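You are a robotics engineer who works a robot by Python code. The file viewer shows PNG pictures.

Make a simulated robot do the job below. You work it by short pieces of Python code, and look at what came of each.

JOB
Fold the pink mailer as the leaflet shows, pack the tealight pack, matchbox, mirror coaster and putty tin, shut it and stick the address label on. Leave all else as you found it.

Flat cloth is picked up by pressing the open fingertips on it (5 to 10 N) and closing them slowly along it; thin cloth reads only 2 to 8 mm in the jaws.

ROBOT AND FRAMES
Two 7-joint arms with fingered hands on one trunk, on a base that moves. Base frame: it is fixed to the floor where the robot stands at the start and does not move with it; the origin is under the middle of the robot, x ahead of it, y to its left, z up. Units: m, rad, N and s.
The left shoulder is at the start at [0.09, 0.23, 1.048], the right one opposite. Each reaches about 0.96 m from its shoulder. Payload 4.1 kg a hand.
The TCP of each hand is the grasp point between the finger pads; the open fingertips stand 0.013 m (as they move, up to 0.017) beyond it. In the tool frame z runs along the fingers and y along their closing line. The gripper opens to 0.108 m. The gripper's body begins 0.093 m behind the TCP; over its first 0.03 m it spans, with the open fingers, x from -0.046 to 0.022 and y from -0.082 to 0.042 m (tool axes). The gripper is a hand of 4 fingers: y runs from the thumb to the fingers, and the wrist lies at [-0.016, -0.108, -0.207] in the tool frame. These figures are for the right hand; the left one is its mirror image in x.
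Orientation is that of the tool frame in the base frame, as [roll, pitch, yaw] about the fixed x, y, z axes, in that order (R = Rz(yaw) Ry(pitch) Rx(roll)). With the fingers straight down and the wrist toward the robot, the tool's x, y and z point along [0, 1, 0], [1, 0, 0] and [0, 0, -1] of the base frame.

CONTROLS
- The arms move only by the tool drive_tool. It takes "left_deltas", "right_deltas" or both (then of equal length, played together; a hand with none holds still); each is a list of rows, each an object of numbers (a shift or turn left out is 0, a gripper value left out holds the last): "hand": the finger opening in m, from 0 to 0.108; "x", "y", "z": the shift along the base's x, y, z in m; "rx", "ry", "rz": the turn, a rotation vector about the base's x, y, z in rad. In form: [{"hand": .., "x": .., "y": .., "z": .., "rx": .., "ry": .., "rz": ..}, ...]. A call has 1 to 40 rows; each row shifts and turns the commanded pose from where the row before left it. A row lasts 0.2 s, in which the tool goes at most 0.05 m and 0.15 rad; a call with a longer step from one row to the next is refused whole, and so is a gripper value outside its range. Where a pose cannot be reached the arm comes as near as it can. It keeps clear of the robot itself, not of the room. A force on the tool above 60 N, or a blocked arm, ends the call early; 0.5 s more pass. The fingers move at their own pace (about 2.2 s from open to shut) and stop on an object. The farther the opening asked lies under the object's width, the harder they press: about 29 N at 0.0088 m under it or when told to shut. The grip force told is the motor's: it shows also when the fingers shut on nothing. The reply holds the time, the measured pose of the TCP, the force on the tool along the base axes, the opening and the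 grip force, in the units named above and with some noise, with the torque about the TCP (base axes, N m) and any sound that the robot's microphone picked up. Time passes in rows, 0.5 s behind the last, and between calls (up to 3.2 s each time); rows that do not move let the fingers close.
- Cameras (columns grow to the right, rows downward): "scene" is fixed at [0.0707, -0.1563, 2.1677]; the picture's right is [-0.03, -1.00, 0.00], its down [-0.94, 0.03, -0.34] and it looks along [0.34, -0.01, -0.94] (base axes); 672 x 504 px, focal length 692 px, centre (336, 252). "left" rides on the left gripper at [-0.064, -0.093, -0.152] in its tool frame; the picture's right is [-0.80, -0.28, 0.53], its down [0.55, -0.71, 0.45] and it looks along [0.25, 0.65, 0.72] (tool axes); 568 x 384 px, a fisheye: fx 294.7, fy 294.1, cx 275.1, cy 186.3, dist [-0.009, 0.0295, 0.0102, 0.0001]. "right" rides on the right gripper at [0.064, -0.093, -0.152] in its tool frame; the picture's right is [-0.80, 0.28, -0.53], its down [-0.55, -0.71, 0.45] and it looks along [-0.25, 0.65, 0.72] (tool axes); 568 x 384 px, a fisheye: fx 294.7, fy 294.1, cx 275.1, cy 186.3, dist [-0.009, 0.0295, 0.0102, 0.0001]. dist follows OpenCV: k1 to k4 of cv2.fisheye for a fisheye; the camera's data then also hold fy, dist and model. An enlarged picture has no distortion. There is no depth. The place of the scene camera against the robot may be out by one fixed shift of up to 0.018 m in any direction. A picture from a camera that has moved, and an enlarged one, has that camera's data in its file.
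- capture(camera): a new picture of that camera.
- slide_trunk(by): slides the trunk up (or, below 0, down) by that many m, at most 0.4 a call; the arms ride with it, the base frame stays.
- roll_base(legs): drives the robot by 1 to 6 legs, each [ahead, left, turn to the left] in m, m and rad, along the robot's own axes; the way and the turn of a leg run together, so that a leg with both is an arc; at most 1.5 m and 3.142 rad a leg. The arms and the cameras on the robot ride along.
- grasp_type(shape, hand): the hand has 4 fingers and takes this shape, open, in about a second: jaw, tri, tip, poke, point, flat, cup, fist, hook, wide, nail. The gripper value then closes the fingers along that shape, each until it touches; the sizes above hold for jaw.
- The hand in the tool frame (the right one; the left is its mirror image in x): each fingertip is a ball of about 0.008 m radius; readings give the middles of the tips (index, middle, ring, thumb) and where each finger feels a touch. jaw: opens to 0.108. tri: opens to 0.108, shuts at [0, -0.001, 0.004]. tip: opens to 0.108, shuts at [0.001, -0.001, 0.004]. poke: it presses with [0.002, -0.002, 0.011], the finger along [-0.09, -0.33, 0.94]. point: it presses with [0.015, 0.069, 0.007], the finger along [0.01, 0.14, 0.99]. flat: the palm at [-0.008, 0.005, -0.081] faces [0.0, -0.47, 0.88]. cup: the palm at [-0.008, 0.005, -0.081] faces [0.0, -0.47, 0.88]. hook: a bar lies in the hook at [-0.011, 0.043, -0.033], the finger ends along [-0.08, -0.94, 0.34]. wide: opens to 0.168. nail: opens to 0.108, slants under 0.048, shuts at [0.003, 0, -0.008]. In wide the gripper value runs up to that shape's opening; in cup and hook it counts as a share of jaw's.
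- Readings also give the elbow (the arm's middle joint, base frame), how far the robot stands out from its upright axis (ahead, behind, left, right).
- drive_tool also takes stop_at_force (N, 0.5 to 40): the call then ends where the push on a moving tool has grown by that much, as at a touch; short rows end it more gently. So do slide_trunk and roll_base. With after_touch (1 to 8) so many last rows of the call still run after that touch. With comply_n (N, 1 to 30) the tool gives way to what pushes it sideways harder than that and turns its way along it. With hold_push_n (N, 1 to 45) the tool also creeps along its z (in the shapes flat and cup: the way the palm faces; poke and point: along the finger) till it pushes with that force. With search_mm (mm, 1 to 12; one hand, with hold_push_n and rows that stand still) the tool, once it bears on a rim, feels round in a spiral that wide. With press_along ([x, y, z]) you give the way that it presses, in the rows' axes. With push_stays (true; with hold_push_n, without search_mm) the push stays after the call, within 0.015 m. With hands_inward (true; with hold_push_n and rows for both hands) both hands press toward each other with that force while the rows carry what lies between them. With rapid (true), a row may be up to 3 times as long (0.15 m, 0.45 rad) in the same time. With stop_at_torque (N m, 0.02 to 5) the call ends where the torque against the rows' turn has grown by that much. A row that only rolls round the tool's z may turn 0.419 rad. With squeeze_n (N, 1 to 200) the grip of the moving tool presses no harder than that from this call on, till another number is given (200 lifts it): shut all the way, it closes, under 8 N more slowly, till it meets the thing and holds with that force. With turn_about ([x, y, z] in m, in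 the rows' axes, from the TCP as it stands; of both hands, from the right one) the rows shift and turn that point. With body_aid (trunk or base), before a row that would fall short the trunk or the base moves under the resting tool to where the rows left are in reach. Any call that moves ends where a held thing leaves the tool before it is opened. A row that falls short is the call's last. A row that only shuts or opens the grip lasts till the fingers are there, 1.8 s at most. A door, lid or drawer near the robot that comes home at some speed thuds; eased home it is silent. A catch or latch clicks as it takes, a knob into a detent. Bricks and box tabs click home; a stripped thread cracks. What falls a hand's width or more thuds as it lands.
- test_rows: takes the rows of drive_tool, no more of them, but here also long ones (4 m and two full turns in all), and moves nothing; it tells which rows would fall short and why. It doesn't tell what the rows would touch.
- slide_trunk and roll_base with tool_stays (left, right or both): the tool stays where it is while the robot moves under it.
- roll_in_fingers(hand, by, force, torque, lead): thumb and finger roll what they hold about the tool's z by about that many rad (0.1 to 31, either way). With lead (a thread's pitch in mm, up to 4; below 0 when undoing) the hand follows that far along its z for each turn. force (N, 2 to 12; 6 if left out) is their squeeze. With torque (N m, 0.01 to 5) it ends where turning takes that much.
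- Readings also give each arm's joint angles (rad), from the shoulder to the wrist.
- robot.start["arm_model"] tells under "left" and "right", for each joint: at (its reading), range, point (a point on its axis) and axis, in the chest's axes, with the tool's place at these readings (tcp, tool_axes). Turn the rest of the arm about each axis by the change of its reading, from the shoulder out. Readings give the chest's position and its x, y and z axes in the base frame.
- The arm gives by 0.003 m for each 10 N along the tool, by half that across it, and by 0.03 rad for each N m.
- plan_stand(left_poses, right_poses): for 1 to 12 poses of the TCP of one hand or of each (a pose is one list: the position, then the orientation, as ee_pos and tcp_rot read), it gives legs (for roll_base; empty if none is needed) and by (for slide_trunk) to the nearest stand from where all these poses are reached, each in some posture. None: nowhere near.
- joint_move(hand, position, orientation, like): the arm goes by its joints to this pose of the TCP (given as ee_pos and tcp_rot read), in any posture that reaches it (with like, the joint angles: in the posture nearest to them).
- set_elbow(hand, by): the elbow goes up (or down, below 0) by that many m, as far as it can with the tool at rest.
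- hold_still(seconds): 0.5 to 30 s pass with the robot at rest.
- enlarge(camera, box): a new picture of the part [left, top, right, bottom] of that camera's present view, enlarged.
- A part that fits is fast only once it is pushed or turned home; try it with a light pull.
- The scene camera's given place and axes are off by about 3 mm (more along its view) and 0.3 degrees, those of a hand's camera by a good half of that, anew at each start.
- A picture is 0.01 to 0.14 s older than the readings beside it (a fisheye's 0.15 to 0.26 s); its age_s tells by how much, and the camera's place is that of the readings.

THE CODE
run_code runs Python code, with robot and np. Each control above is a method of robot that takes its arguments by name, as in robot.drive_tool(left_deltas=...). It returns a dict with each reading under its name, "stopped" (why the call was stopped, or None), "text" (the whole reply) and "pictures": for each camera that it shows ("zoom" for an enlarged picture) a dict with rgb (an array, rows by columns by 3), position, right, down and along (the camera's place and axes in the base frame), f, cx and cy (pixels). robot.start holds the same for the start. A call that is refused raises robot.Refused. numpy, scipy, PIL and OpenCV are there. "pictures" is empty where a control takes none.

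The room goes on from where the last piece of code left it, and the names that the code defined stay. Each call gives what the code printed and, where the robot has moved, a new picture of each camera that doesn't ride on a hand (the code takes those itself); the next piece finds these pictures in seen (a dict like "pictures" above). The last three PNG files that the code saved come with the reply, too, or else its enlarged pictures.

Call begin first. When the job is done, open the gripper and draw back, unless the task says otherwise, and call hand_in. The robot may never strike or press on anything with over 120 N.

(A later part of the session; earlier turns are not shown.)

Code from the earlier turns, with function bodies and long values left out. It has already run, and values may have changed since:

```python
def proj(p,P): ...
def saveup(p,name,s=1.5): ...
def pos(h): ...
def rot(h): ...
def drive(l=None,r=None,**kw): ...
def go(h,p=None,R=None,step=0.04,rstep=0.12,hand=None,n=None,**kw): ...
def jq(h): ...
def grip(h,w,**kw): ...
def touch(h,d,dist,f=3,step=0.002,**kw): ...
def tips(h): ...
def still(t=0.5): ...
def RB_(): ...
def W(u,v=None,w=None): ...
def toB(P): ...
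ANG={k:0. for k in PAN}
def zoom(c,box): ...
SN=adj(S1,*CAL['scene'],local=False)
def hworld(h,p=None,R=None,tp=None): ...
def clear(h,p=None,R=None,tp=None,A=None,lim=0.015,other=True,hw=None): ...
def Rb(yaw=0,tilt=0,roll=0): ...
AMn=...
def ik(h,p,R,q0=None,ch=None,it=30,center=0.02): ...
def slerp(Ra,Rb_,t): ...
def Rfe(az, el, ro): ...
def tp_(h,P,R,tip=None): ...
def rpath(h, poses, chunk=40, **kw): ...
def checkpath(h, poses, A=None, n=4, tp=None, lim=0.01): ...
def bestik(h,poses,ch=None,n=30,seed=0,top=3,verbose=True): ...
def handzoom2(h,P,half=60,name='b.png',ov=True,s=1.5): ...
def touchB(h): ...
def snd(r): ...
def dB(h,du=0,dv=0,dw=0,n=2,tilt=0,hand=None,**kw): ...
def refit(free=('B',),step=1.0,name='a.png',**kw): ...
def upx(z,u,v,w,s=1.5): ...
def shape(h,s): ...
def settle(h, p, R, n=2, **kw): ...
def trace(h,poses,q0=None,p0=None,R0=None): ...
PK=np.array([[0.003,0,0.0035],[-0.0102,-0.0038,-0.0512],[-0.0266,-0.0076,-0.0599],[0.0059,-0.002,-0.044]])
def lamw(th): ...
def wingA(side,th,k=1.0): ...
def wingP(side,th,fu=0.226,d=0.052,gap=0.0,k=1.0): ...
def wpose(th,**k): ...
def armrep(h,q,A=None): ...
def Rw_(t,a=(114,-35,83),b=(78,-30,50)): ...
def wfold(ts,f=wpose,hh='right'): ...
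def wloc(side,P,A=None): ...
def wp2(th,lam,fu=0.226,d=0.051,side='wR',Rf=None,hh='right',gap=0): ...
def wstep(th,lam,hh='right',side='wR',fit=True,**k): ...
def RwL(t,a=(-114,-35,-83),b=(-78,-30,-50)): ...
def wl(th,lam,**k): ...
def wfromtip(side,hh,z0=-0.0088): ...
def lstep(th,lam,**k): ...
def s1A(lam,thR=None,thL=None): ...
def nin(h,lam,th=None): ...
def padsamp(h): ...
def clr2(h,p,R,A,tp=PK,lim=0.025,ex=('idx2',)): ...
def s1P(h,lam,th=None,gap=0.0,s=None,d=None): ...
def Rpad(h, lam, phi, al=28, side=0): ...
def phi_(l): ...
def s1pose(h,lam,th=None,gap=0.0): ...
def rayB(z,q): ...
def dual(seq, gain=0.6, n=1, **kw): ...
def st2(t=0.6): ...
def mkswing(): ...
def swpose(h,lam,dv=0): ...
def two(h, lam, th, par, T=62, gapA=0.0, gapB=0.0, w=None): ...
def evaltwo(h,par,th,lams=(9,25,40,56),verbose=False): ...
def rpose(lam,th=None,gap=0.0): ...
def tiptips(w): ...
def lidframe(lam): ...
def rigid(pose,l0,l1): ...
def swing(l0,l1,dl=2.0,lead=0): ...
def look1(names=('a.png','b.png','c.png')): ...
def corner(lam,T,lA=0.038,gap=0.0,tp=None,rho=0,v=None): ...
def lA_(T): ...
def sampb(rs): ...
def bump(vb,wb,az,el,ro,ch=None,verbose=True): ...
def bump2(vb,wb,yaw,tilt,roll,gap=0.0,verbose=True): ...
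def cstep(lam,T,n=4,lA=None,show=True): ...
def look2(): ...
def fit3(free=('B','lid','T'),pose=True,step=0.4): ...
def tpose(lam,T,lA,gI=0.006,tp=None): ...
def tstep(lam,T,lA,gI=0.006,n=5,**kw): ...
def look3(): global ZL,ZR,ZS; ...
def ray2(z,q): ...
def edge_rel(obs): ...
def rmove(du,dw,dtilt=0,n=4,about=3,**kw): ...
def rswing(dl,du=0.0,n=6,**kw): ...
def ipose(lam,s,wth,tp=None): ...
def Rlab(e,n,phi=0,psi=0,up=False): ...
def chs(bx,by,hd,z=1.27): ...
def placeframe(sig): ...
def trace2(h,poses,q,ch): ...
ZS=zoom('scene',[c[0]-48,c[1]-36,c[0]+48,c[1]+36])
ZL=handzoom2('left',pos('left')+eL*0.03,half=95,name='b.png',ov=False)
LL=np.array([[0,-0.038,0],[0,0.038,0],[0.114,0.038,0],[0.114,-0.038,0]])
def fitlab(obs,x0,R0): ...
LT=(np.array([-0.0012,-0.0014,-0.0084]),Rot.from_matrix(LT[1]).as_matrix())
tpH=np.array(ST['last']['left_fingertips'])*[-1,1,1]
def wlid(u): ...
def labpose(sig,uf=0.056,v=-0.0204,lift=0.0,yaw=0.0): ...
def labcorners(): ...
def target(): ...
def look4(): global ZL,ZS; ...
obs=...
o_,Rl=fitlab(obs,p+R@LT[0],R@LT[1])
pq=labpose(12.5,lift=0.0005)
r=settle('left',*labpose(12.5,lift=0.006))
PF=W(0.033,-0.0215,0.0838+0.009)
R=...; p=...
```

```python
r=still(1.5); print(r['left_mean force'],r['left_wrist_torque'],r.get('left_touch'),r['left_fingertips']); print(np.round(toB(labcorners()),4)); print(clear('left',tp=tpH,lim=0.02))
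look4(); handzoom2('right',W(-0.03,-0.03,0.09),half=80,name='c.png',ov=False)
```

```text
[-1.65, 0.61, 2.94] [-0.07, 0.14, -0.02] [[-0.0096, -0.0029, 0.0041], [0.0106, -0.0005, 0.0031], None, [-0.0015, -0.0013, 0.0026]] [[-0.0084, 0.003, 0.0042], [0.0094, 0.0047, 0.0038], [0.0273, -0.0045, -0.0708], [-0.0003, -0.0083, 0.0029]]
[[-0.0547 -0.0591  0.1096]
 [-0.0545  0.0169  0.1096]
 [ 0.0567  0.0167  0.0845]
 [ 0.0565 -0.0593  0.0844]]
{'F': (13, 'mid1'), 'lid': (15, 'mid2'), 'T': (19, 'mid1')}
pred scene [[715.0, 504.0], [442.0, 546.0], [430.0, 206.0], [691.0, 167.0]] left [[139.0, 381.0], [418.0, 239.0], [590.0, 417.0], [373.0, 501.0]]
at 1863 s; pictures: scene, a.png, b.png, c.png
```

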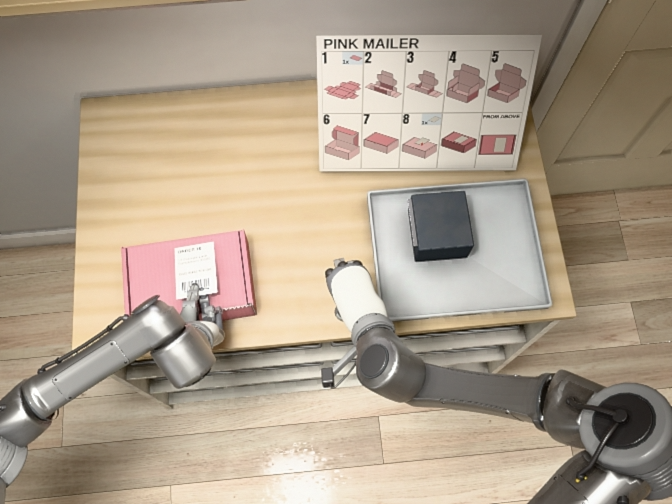

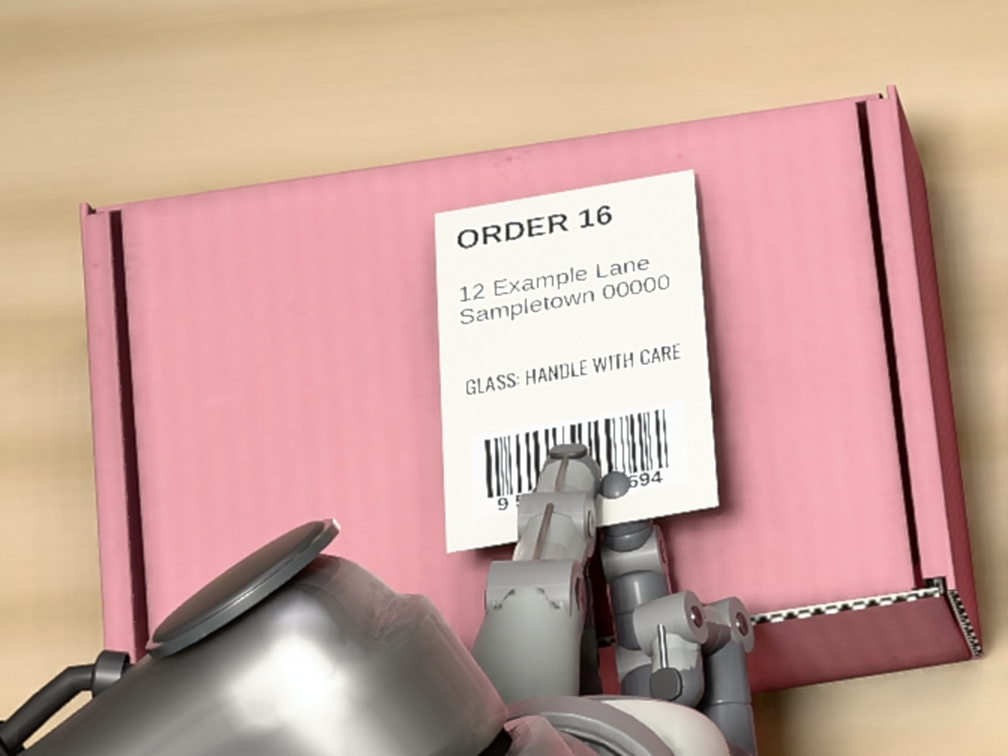

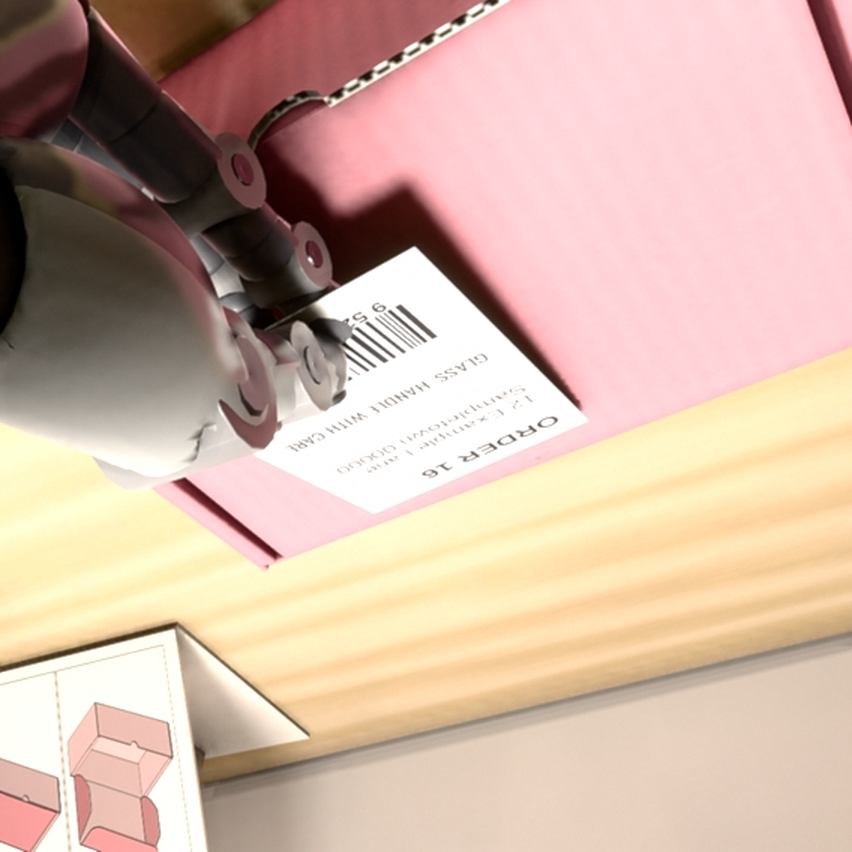

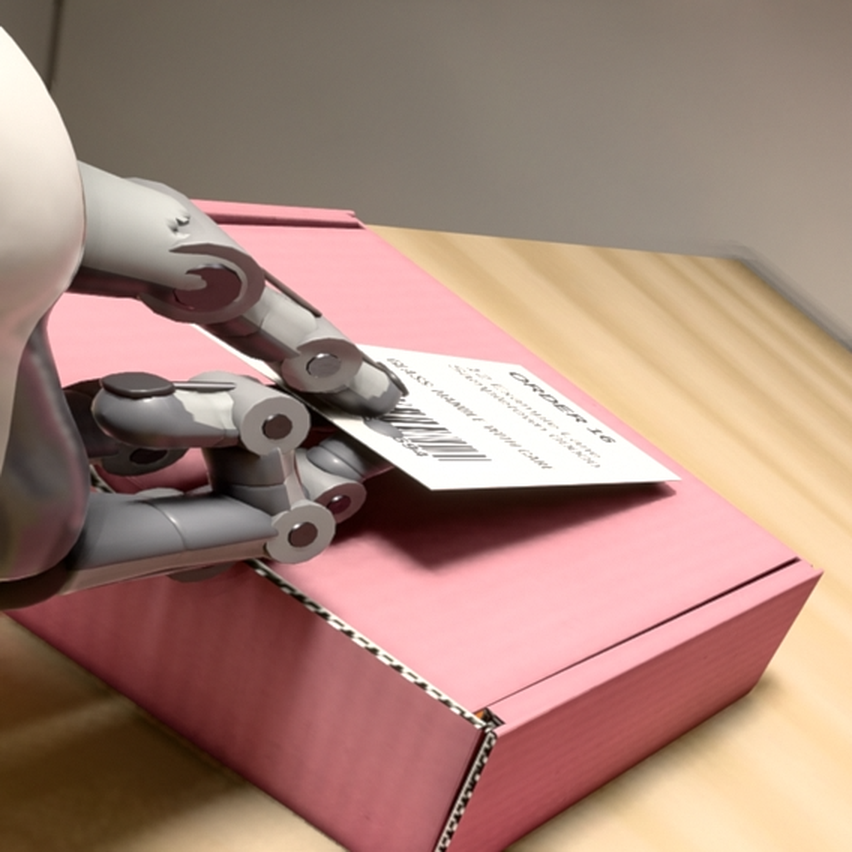

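```python
r=go('left',pos('left')+[0,0,0.006],rot('left'),step=0.003)
r=go('left',*labpose(17,lift=0.005),step=0.003,rstep=0.03); settle('left',*labpose(17,lift=0.005))
r=go('left',*labpose(17,lift=0.0),step=0.0015); r=settle('left',*labpose(17,lift=0.0)); r=still(1.0)
print(r['left_mean force'],r['left_wrist_torque'],r.get('left_touch')); print(np.round(toB(labcorners()),4))
look4(); handzoom2('right',W(-0.01,-0.03,0.09),half=70,name='c.png',ov=False)
```

```text
[0.03, -0.03, -0.24] [0.0, 0.01, 0.02] [[-0.0089, -0.0026, 0.0047], [0.01, 0.0001, 0.003], None, [-0.0014, -0.0018, 0.0036]]
[[-0.0532 -0.059   0.1126]
 [-0.0529  0.017   0.1129]
 [ 0.0561  0.0168  0.0797]
 [ 0.0559 -0.0592  0.0794]]
pred scene [[712.0, 496.0], [438.0, 537.0], [433.0, 213.0], [694.0, 175.0]] left [[139.0, 376.0], [416.0, 235.0], [590.0, 411.0], [373.0, 496.0]]
at 1873 s; pictures: scene, a.png, b.png, c.png
```

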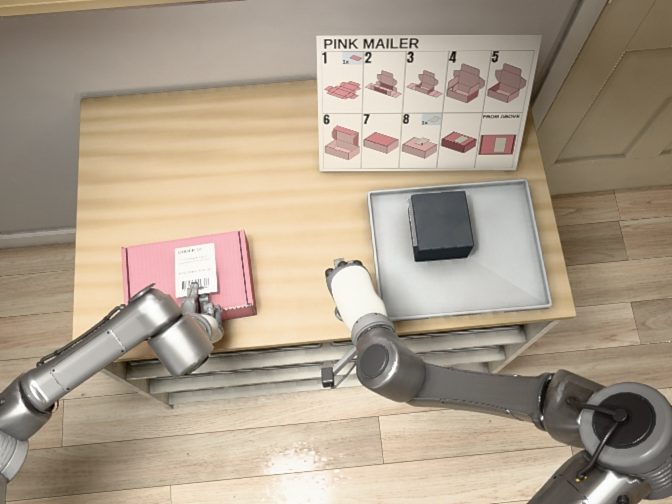

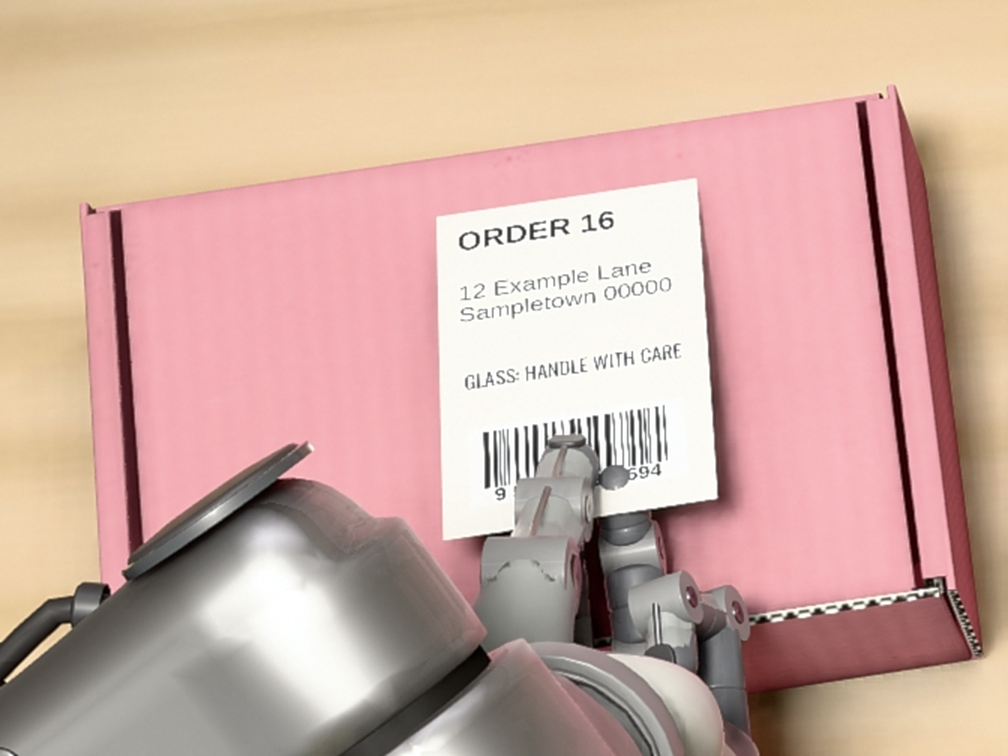

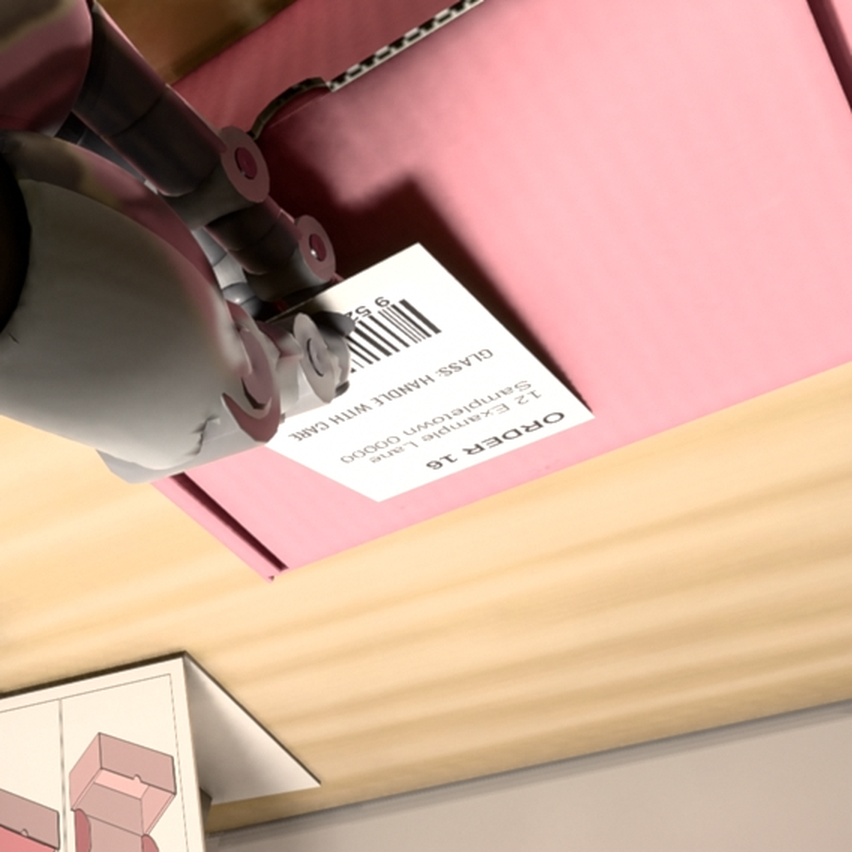

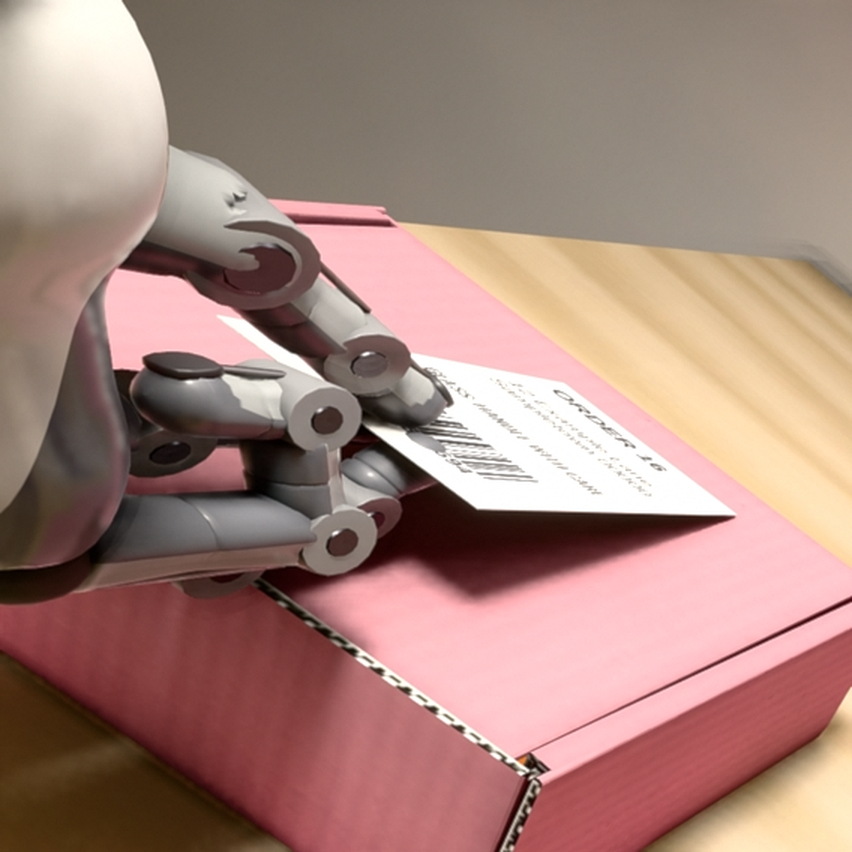

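```python
print('far corners',np.round([toB(upx(ZS,u,v,0.0795)) for u,v in [(437,217),(696,179)]],4))
shape('right','tip'); grip('right',0.045); r=still(0.6); tpR=np.array(r['right_fingertips'])
PF=W(0.0425,-0.0215,0.083+0.0095)
best=None
for a in [(70,-8,0),(80,-8,0),(75,-8,-8),(85,-10,-5),(65,-8,-10)]:
    R=Rb(*a); p=PF-R@tpR[0]; q=jq('right'); pS,RS=pos('right'),rot('right')
    for t in (0.25,0.5,0.75,1): q,ep,er=ik('right',pS+(p-pS)*t,slerp(RS,R,t),q)
    rg=AMn['right'][5]; P1,r1,n1=hworld('right',p,R,tpR); P2,r2,n2=hworld('left'); D=(np.linalg.norm(P1[:,None]-P2,axis=2)-r1[:,None]-r2).min()
    print(a,np.round(q,2),'mg %.2f'%np.minimum(q-rg[:,0],rg[:,1]-q).min(),ep<0.002,clr2('right',p,R,ANG,tpR),'other %.3f'%D,armrep('right',q)[1],np.round(toB(p+R@tpR[3]),3))
```

```text
far corners [[ 0.0545  0.0158  0.0795]
 [ 0.0542 -0.0599  0.0795]]
(70, -8, 0) [ 1.66  0.28 -2.5   0.77  0.22  0.73  1.74] mg 0.06 True {'lid': (16, 'th2')} other 0.064 0.124 [ 0.023 -0.078  0.101]
(80, -8, 0) [ 1.54  0.24 -2.36  0.49  0.03  0.97  1.67] mg 0.20 True {'lid': (15, 'th2')} other 0.067 0.123 [ 0.033 -0.081  0.101]
(75, -8, -8) [ 1.72  0.31 -2.5   0.95  0.25  0.54  1.56] mg 0.06 True {'lid': (16, 'th2')} other 0.055 0.103 [ 0.027 -0.079  0.101]
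(85, -10, -5) [ 1.6   0.27 -2.37  0.61 -0.    0.87  1.59] mg 0.19 True {'lid': (17, 'th2')} other 0.063 0.126 [ 0.038 -0.081  0.103]
(65, -8, -10) [ 1.78  0.32 -2.53  1.1   0.28  0.34  1.7 ] mg 0.04 True {'lid': (16, 'th2')} other 0.028 0.077 [ 0.017 -0.076  0.101]
at 1878 s; pictures: scene
```

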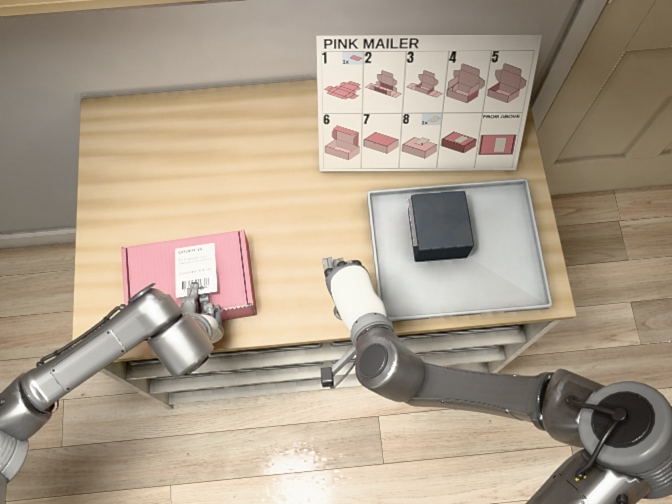

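```python
for a in [(80,-3,-6),(85,-4,-10)]:
    RF=Rb(*a); pF=PF-RF@tpR[0]; B=RB_()
    pl=[(pF+B@[-0.02,-0.14,0.08],Rb(50,10,0)),(pF+B@[0,-0.04,0.05],RF),(pF+[0,0,0.012],RF)]
    ok=checkpath('right',pl,tp=tpR,lim=0.02); trace('right',pl+[(pF,RF)]); bestik('right',[(pF,RF)],n=12,top=2)
    print(np.round(toB(pF+RF@tpR[3]),3))
```

```text
path right {'lid': (18, 'idx2', 2)} margin 0.26 arm 0.129  
[ 0.528 -0.062  1.   ] [ 1.72  0.86 -2.27  1.49  0.61  0.23  1.24] err 0.000 mg 0.30
[0.535 0.04  0.97 ] [ 1.57  0.51 -2.03  0.84 -0.31  0.78  1.69] err 0.000 mg 0.26
[0.53  0.079 0.932] [ 1.46  0.41 -1.85  0.7  -0.53  0.81  1.78] err 0.000 mg 0.64
[0.53  0.079 0.92 ] [ 1.42  0.39 -1.78  0.66 -0.61  0.83  1.78] err 0.000 mg 0.62
  mg 0.75 arm 0.245 [ 1.18  0.35 -0.95  1.05  1.43 -1.1  -0.75] [ 1.18  0.35 -0.95  1.05  1.43 -1.1  -0.75]
  mg 0.65 arm 0.245 [ 1.46  0.39 -1.92  0.69 -0.44  0.79  1.73] [ 1.46  0.39 -1.92  0.69 -0.44  0.79  1.73]
[ 0.033 -0.081  0.096]
path right {'lid': (18, 'idx2', 2)} margin 0.27 arm 0.123  
[ 0.53  -0.062  1.001] [ 1.72  0.85 -2.27  1.48  0.61  0.23  1.24] err 0.000 mg 0.30
[0.537 0.04  0.971] [ 1.58  0.52 -2.02  0.86 -0.34  0.76  1.61] err 0.000 mg 0.27
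[0.532 0.079 0.933] [ 1.47  0.42 -1.84  0.73 -0.56  0.79  1.7 ] err 0.000 mg 0.65
[0.532 0.079 0.921] [ 1.42  0.4  -1.77  0.69 -0.64  0.81  1.7 ] err 0.000 mg 0.65
  mg 0.83 arm 0.245 [ 1.32  0.43 -1.28  1.09  1.7  -0.89 -0.82] [ 1.32  0.43 -1.28  1.09  1.7  -0.89 -0.82]
  mg 0.67 arm 0.245 [ 1.46  0.4  -1.89  0.72 -0.49  0.77  1.66] [ 1.46  0.4  -1.89  0.72 -0.49  0.77  1.66]
[ 0.038 -0.082  0.097]
at 1878 s; pictures: none, as the robot has not moved
```

```python
RF=Rb(85,-6,-10); pF=PF-RF@tpR[0]
pl=[(pF+B@[-0.02,-0.14,0.08],Rb(50,10,0)),(pF+B@[0,-0.04,0.05],RF),(pF+[0,0,0.012],RF)]
if checkpath('right',pl,tp=tpR,lim=0.02):
    r=rpath('right',pl,step=0.025); snd(r); settle('right',pF+[0,0,0.006],RF); r=still(0.5)
    print(np.round(toB(tips('right')[0]),4),r['right_mean force'],r['left_mean force'],r.get('left_touch'))
    handzoom2('left',W(0.03,-0.02,0.09),half=80,name='b.png',ov=False); handzoom2('right',W(0.02,-0.02,0.085),half=130,name='c.png',ov=False)
```

```text
path right {'lid': (18, 'idx2', 2)} margin 0.26 arm 0.118  
[ 0.0437 -0.0212  0.0986] [0.12, -0.09, -0.49] [0.17, -0.07, 0.24] [[-0.0085, -0.0018, 0.0041], [0.0098, 0.0002, 0.0023], None, [-0.0021, -0.0014, 0.0033]]
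at 1886 s; pictures: scene, b.png, c.png
```

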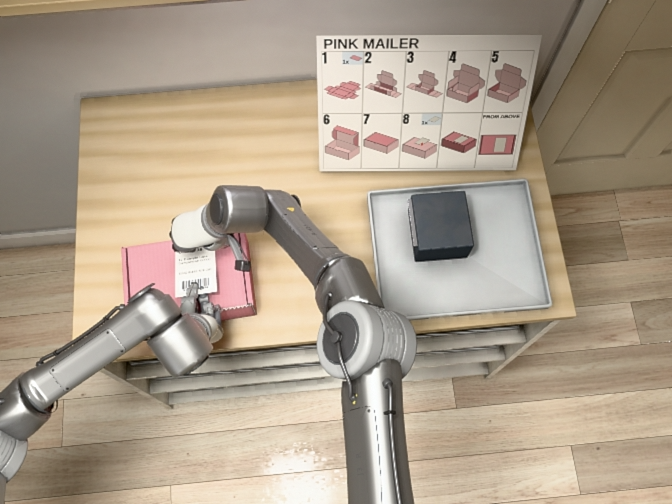

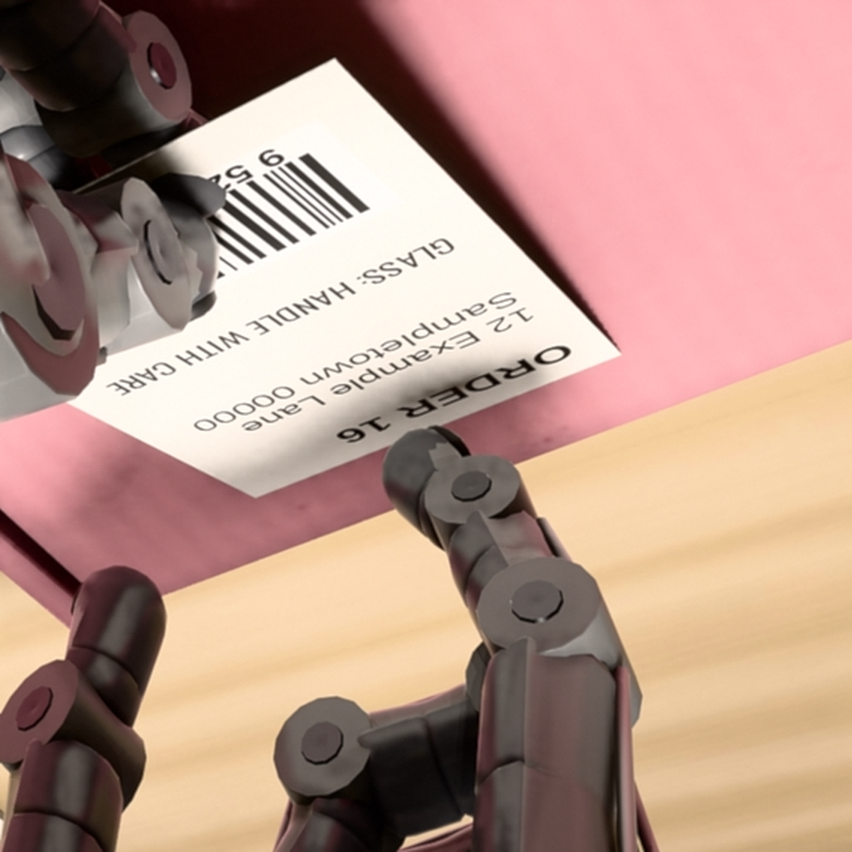

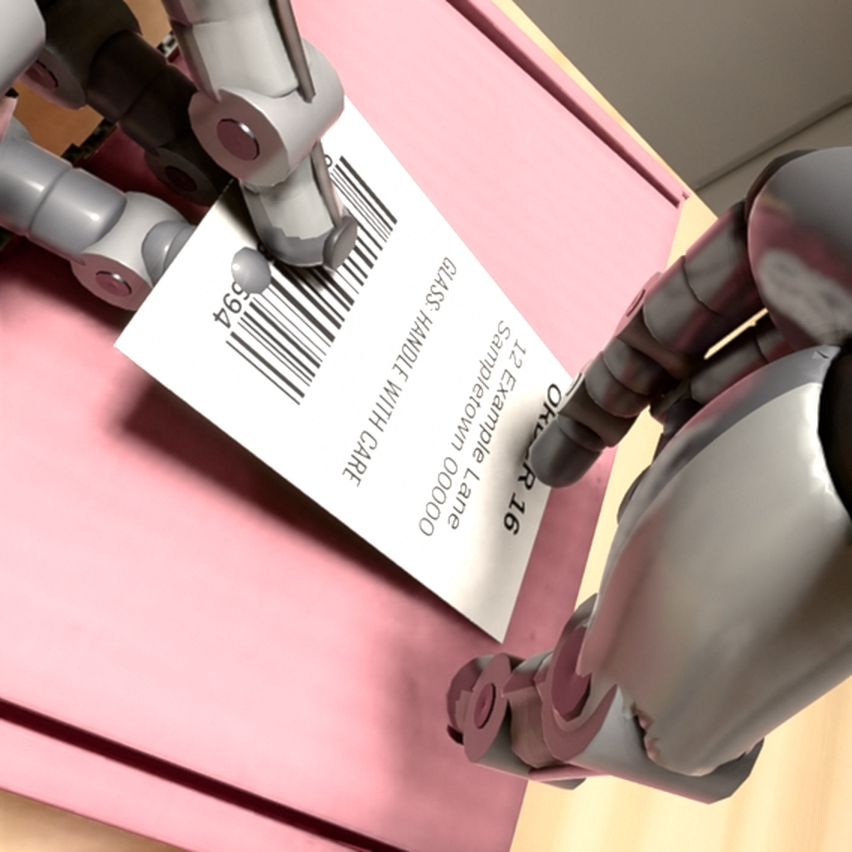

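```python
r=dB('right',du=-0.002,dw=-0.002)
r=touch('right',[0,0,-1],0.010,f=1.2,step=0.001); print(r['stopped'])
r=drive(r=[{'z':0}]*8,hold_push_n=2,press_along=[0,0,-1],push_stays=True); snd(r); r=still(1.5); snd(r)
print(np.round(toB(tips('right')[0]),4),touchB('right'),r['right_mean force'],r['left_mean force'],r['right_fingertips'][0])
handzoom2('left',W(0.03,-0.02,0.09),half=80,name='b.png',ov=False); handzoom2('right',W(0.02,-0.02,0.085),half=130,name='c.png',ov=False)
```

```text
stopped in row 5 (right hand): the force on the tool changed by as much as was asked; the commanded pose now lies on the row's line, as far along as the tool got
[ 0.0416 -0.0224  0.0938] [array([ 0.0391, -0.0193,  0.0833]), None, None, None] [0.97, -0.08, 1.95] [-0.55, 0.18, -0.16] [-0.001, 0.0295, 0.0039]
at 1892 s; pictures: scene, b.png, c.png
```

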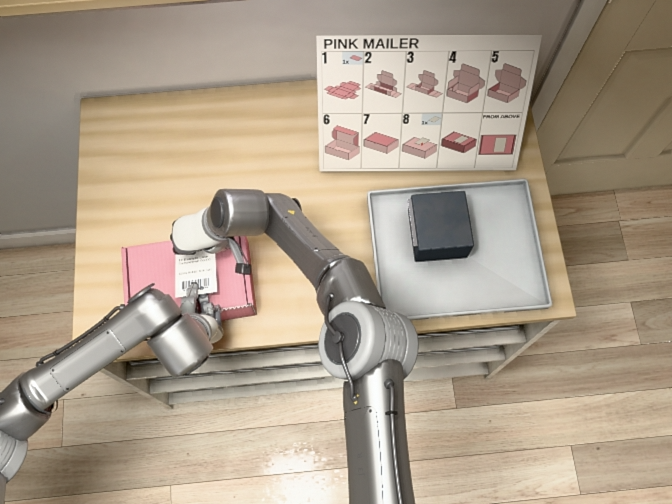

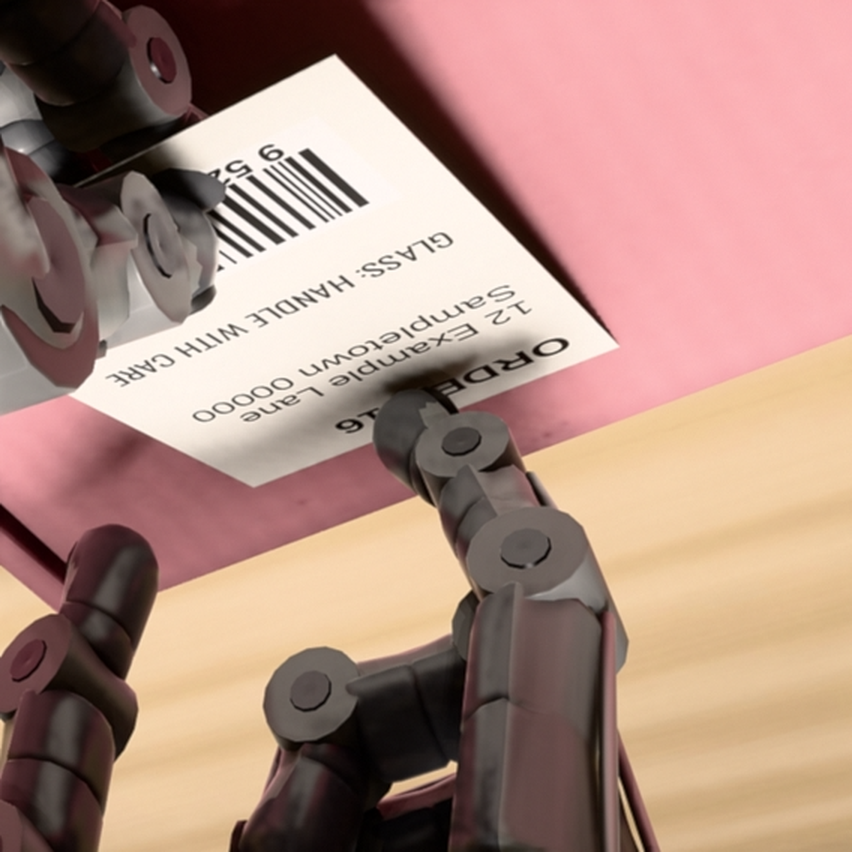

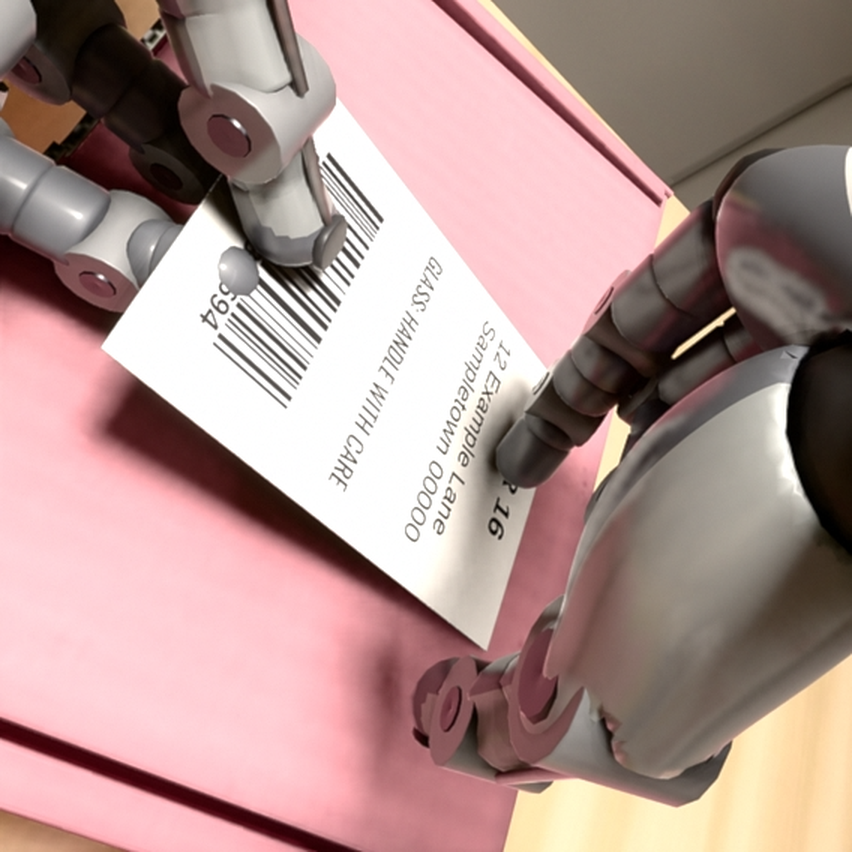

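```python
r=drive(l=[{'hand':0.010,'z':0.0015},{'z':0.0015}]); snd(r); r=still(0.8); snd(r)
print(r['left_grip_width'],r['left_mean force'],r.get('left_touch'),r['right_mean force'],np.round(toB(tips('right')[0]),4),np.round(toB(tips('left')),4))
handzoom2('right',W(0.0,-0.02,0.085),half=130,name='a.png',ov=False)
B=RB_()
for k,(du,dw) in enumerate([(-0.006,0),(-0.006,-0.001),(-0.006,-0.002)]):
    r=dB('left',du=du,dw=dw,n=4); r=still(0.6); snd(r)
    print(k,r['left_mean force'],[a is not None for a in r.get('left_touch',[])],r['right_mean force'],np.round(toB(tips('right')[0]),4))
    if k==1: handzoom2('right',W(0.0,-0.02,0.085),half=130,name='b.png',ov=False)
handzoom2('right',W(0.0,-0.02,0.085),half=130,name='c.png',ov=False)
```

```text
0.0123 [-0.17, -0.11, -0.42] [None, [0.0097, 0.0058, 0.0025], None, None] [0.04, 0.03, 2.32] [ 0.04   -0.0203  0.0921] [[-0.0467 -0.0146  0.0968]
 [-0.0455 -0.0328  0.0987]
 [-0.0957 -0.0467  0.1445]
 [-0.0367 -0.0217  0.1216]]
0 [-0.02, 0.04, -0.18] [False, True, False, False] [0.95, -0.25, 2.56] [ 0.0406 -0.0192  0.0925]
1 [0.07, -0.25, -0.05] [] [0.33, -0.43, 2.17] [ 0.0403 -0.0193  0.092 ]
2 [-0.31, 0.33, -0.18] [] [-0.17, 0.03, 1.33] [ 0.0394 -0.0196  0.091 ]
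at 1900 s; pictures: scene, a.png, b.png, c.png
```

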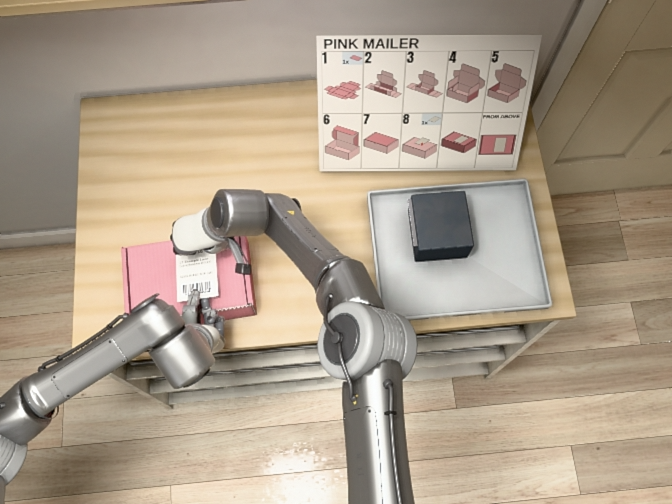

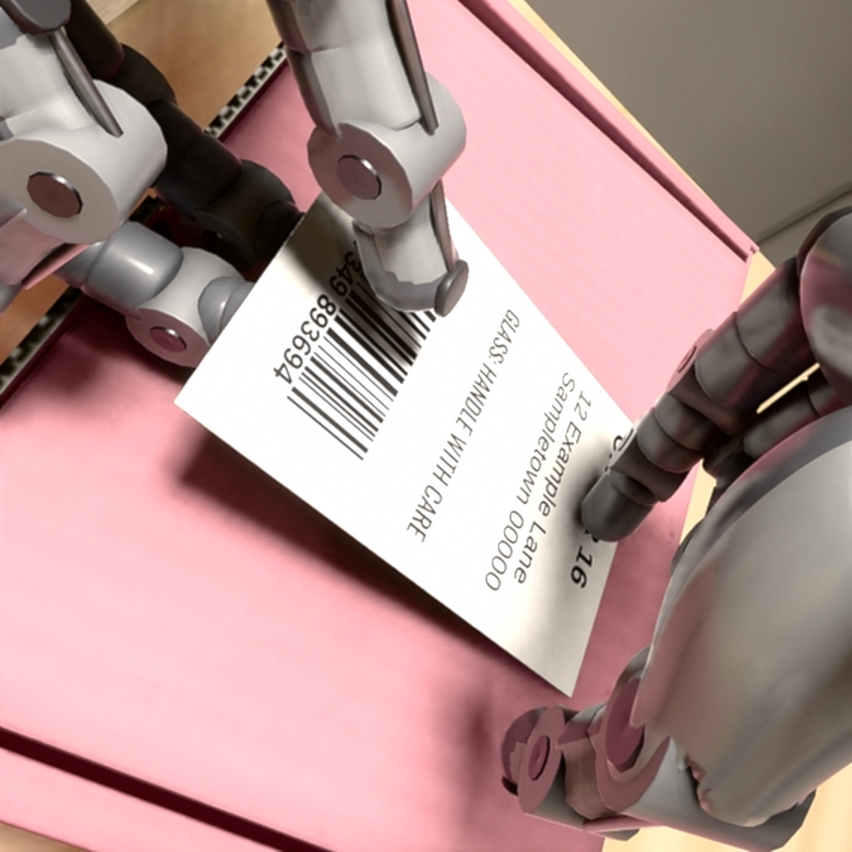

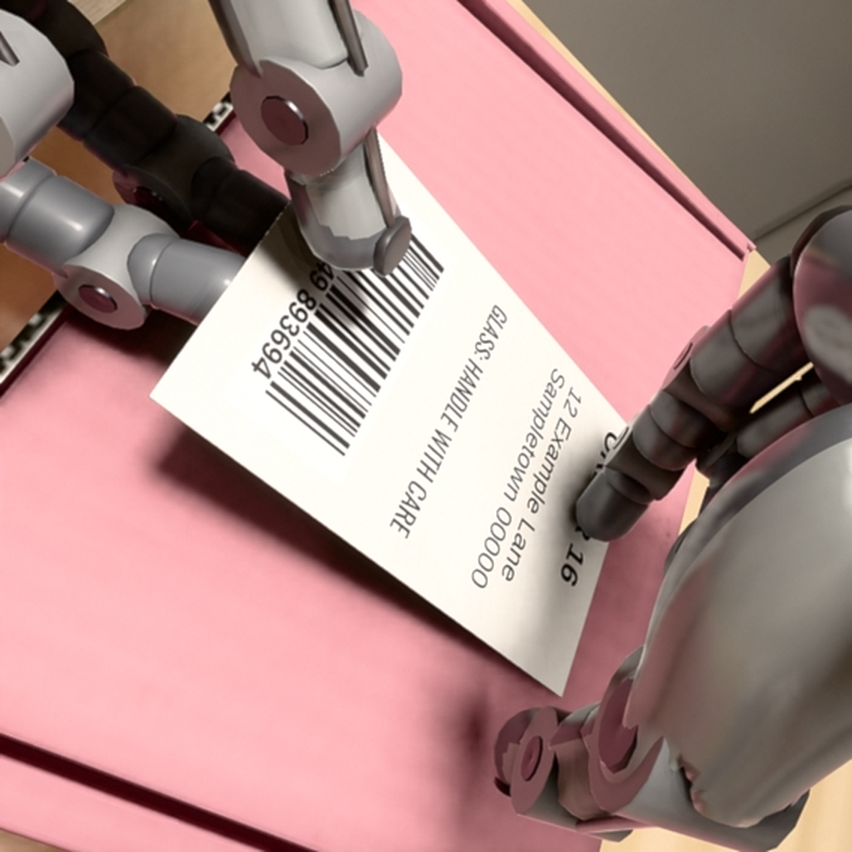

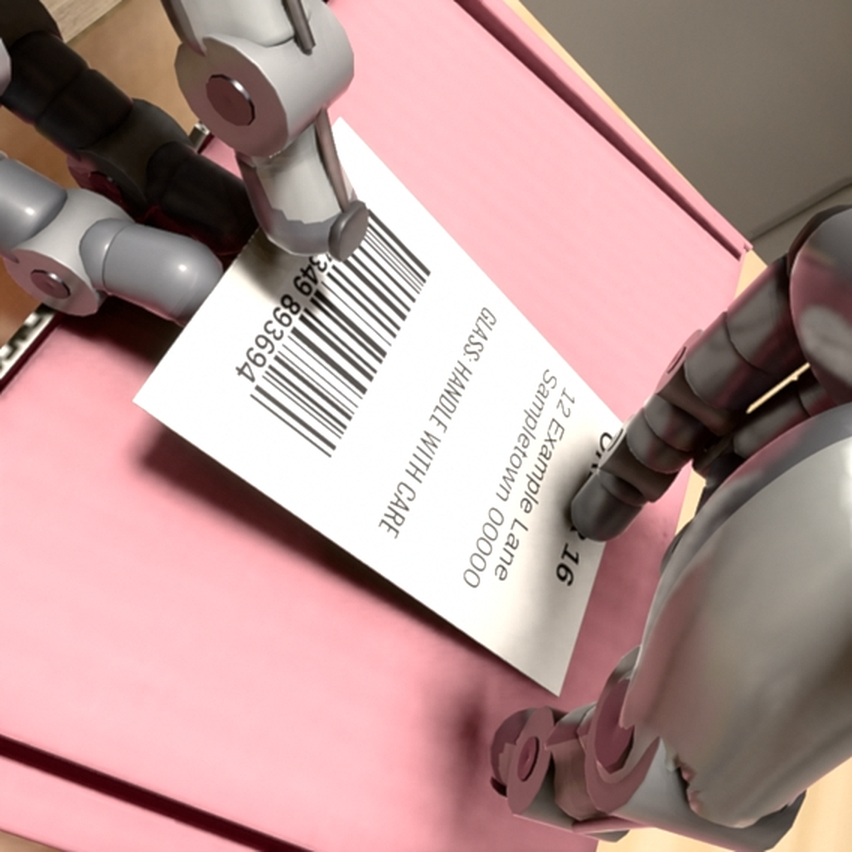

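```python
look4(); ZR=handzoom2('right',W(0.0,-0.02,0.085),half=130,name='c.png',ov=False); print(np.round(toB(tips('left')),4))
```

```text
pred scene [[719.0, 555.0], [444.0, 596.0], [439.0, 267.0], [700.0, 229.0]] left [[100.0, 330.0], [368.0, 194.0], [533.0, 363.0], [324.0, 444.0]]
[[-0.0656 -0.0149  0.0942]
 [-0.0643 -0.0338  0.0964]
 [-0.1146 -0.047   0.1419]
 [-0.0556 -0.022   0.119 ]]
at 1900 s; pictures: a.png, b.png, c.png
```

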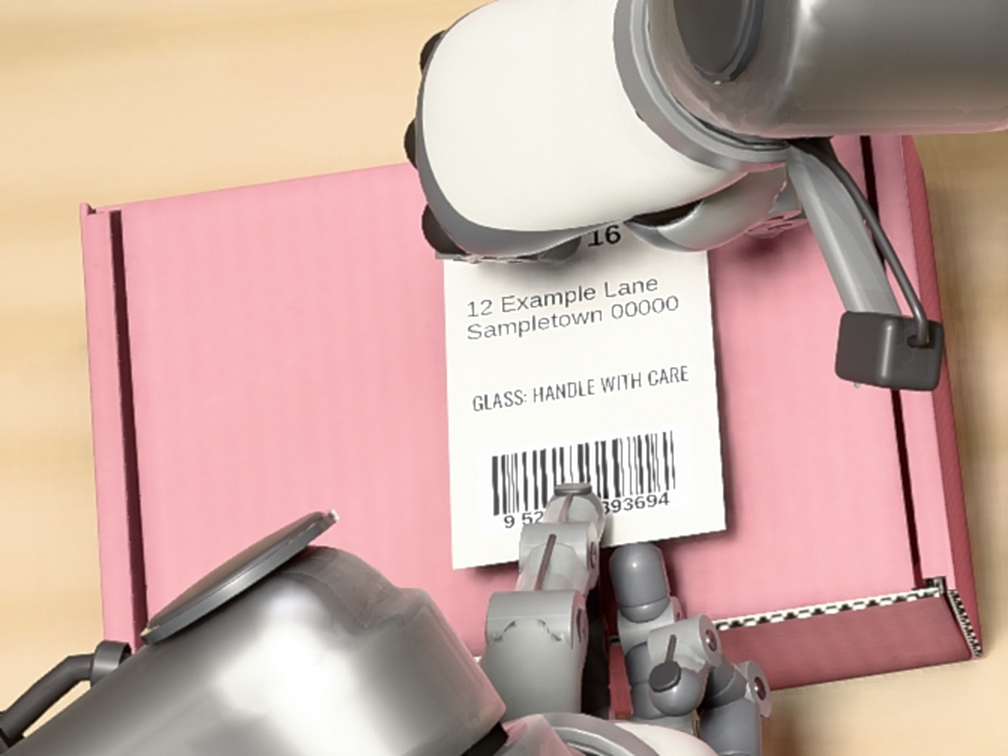

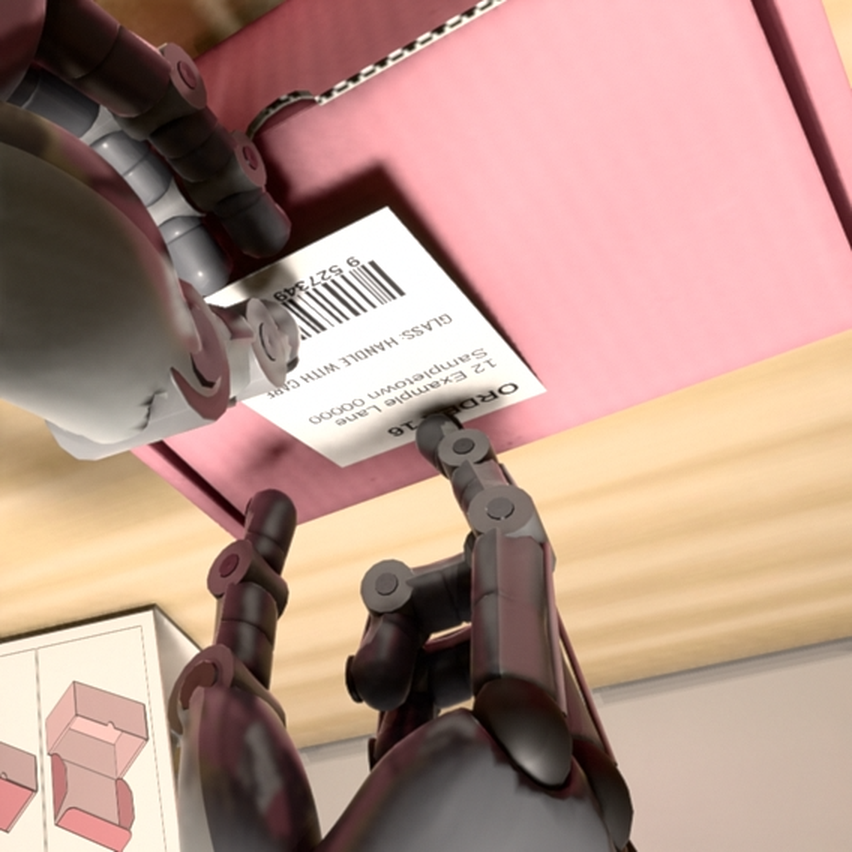

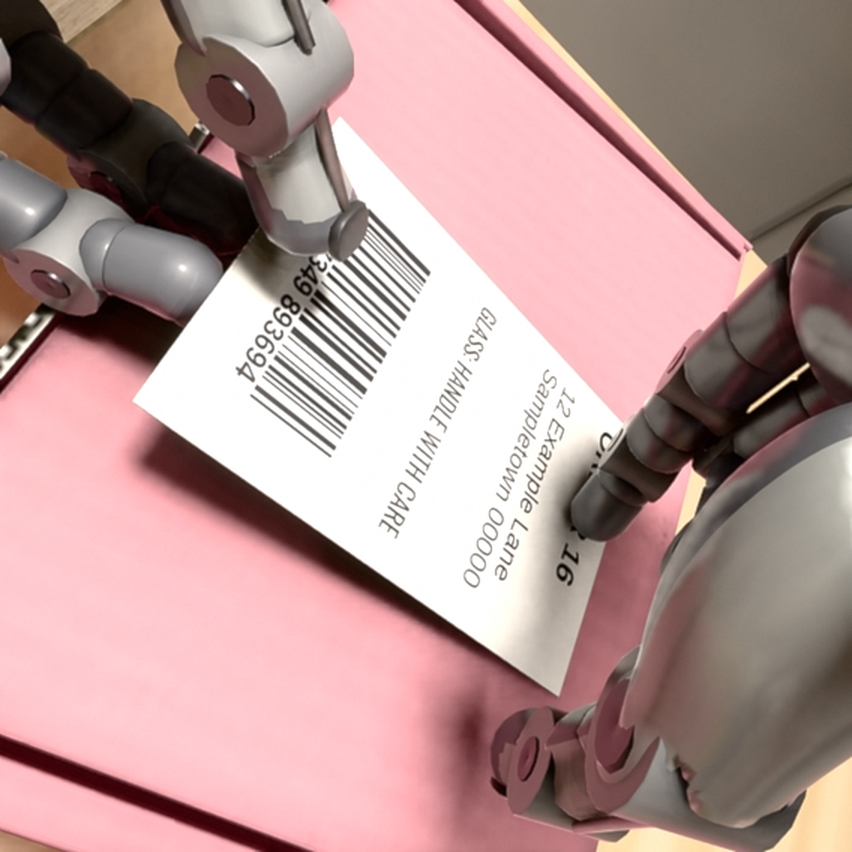

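```python
obs=[(ZS,0,(725,529),2),(ZS,1,(453,568),2),(ZL,1,(388,207),1),(ZL,2,(546,392),1),(ZL,3,(342,466),1),(ZR,0,(133,401),1),(ZR,1,(341,117),1),(ZR,3,(558,695),1)]
e,n=placeframe(11); o_,Rl=fitlab(obs,W(-0.06,-0.022,0.1),np.c_[e,np.cross(n,e),n]); C=toB(LL@Rl.T+o_); print(np.round(C,4))
```

```text
res mm [0.2 1.2 1.9 0.4 1.  0.7 0.8 1.1]
[[-0.06   -0.0603  0.1015]
 [-0.0591  0.0156  0.103 ]
 [ 0.0527  0.0148  0.0807]
 [ 0.0518 -0.0612  0.0791]]
at 1900 s; pictures: none, as the robot has not moved
```

```python
for k,(du,dw) in enumerate([(-0.004,-0.001),(-0.004,0),(-0.008,0.001)]):
    r=dB('left',du=du,dw=dw,n=4); r=still(0.6); snd(r)
    print(k,r['left_mean force'],[a is not None for a in r.get('left_touch',[])],r['right_mean force'],np.round(toB(tips('right')[0]),4))
r=still(1.5); print(r['right_mean force'],touchB('right'))
look4(); ZR=handzoom2('right',W(0.0,-0.02,0.085),half=130,name='c.png',ov=False)
```

```text
0 [-0.05, 0.2, -0.35] [] [-0.28, 0.01, 2.78] [ 0.0388 -0.0191  0.0903]
1 [0.03, -0.02, -0.27] [] [0.75, -0.03, 1.54] [ 0.039  -0.0182  0.0867]
2 [0.03, -0.23, -0.09] [] [-0.34, -0.22, 2.11] [ 0.0393 -0.0201  0.0891]
[-0.5, -0.09, 2.09] [array([ 0.0374, -0.017 ,  0.0793]), None, None, None]
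pred scene [[721.0, 613.0], [445.0, 654.0], [440.0, 321.0], [702.0, 283.0]] left [[75.0, 293.0], [336.0, 161.0], [496.0, 324.0], [293.0, 403.0]]
at 1908 s; pictures: scene, a.png, b.png, c.png
```

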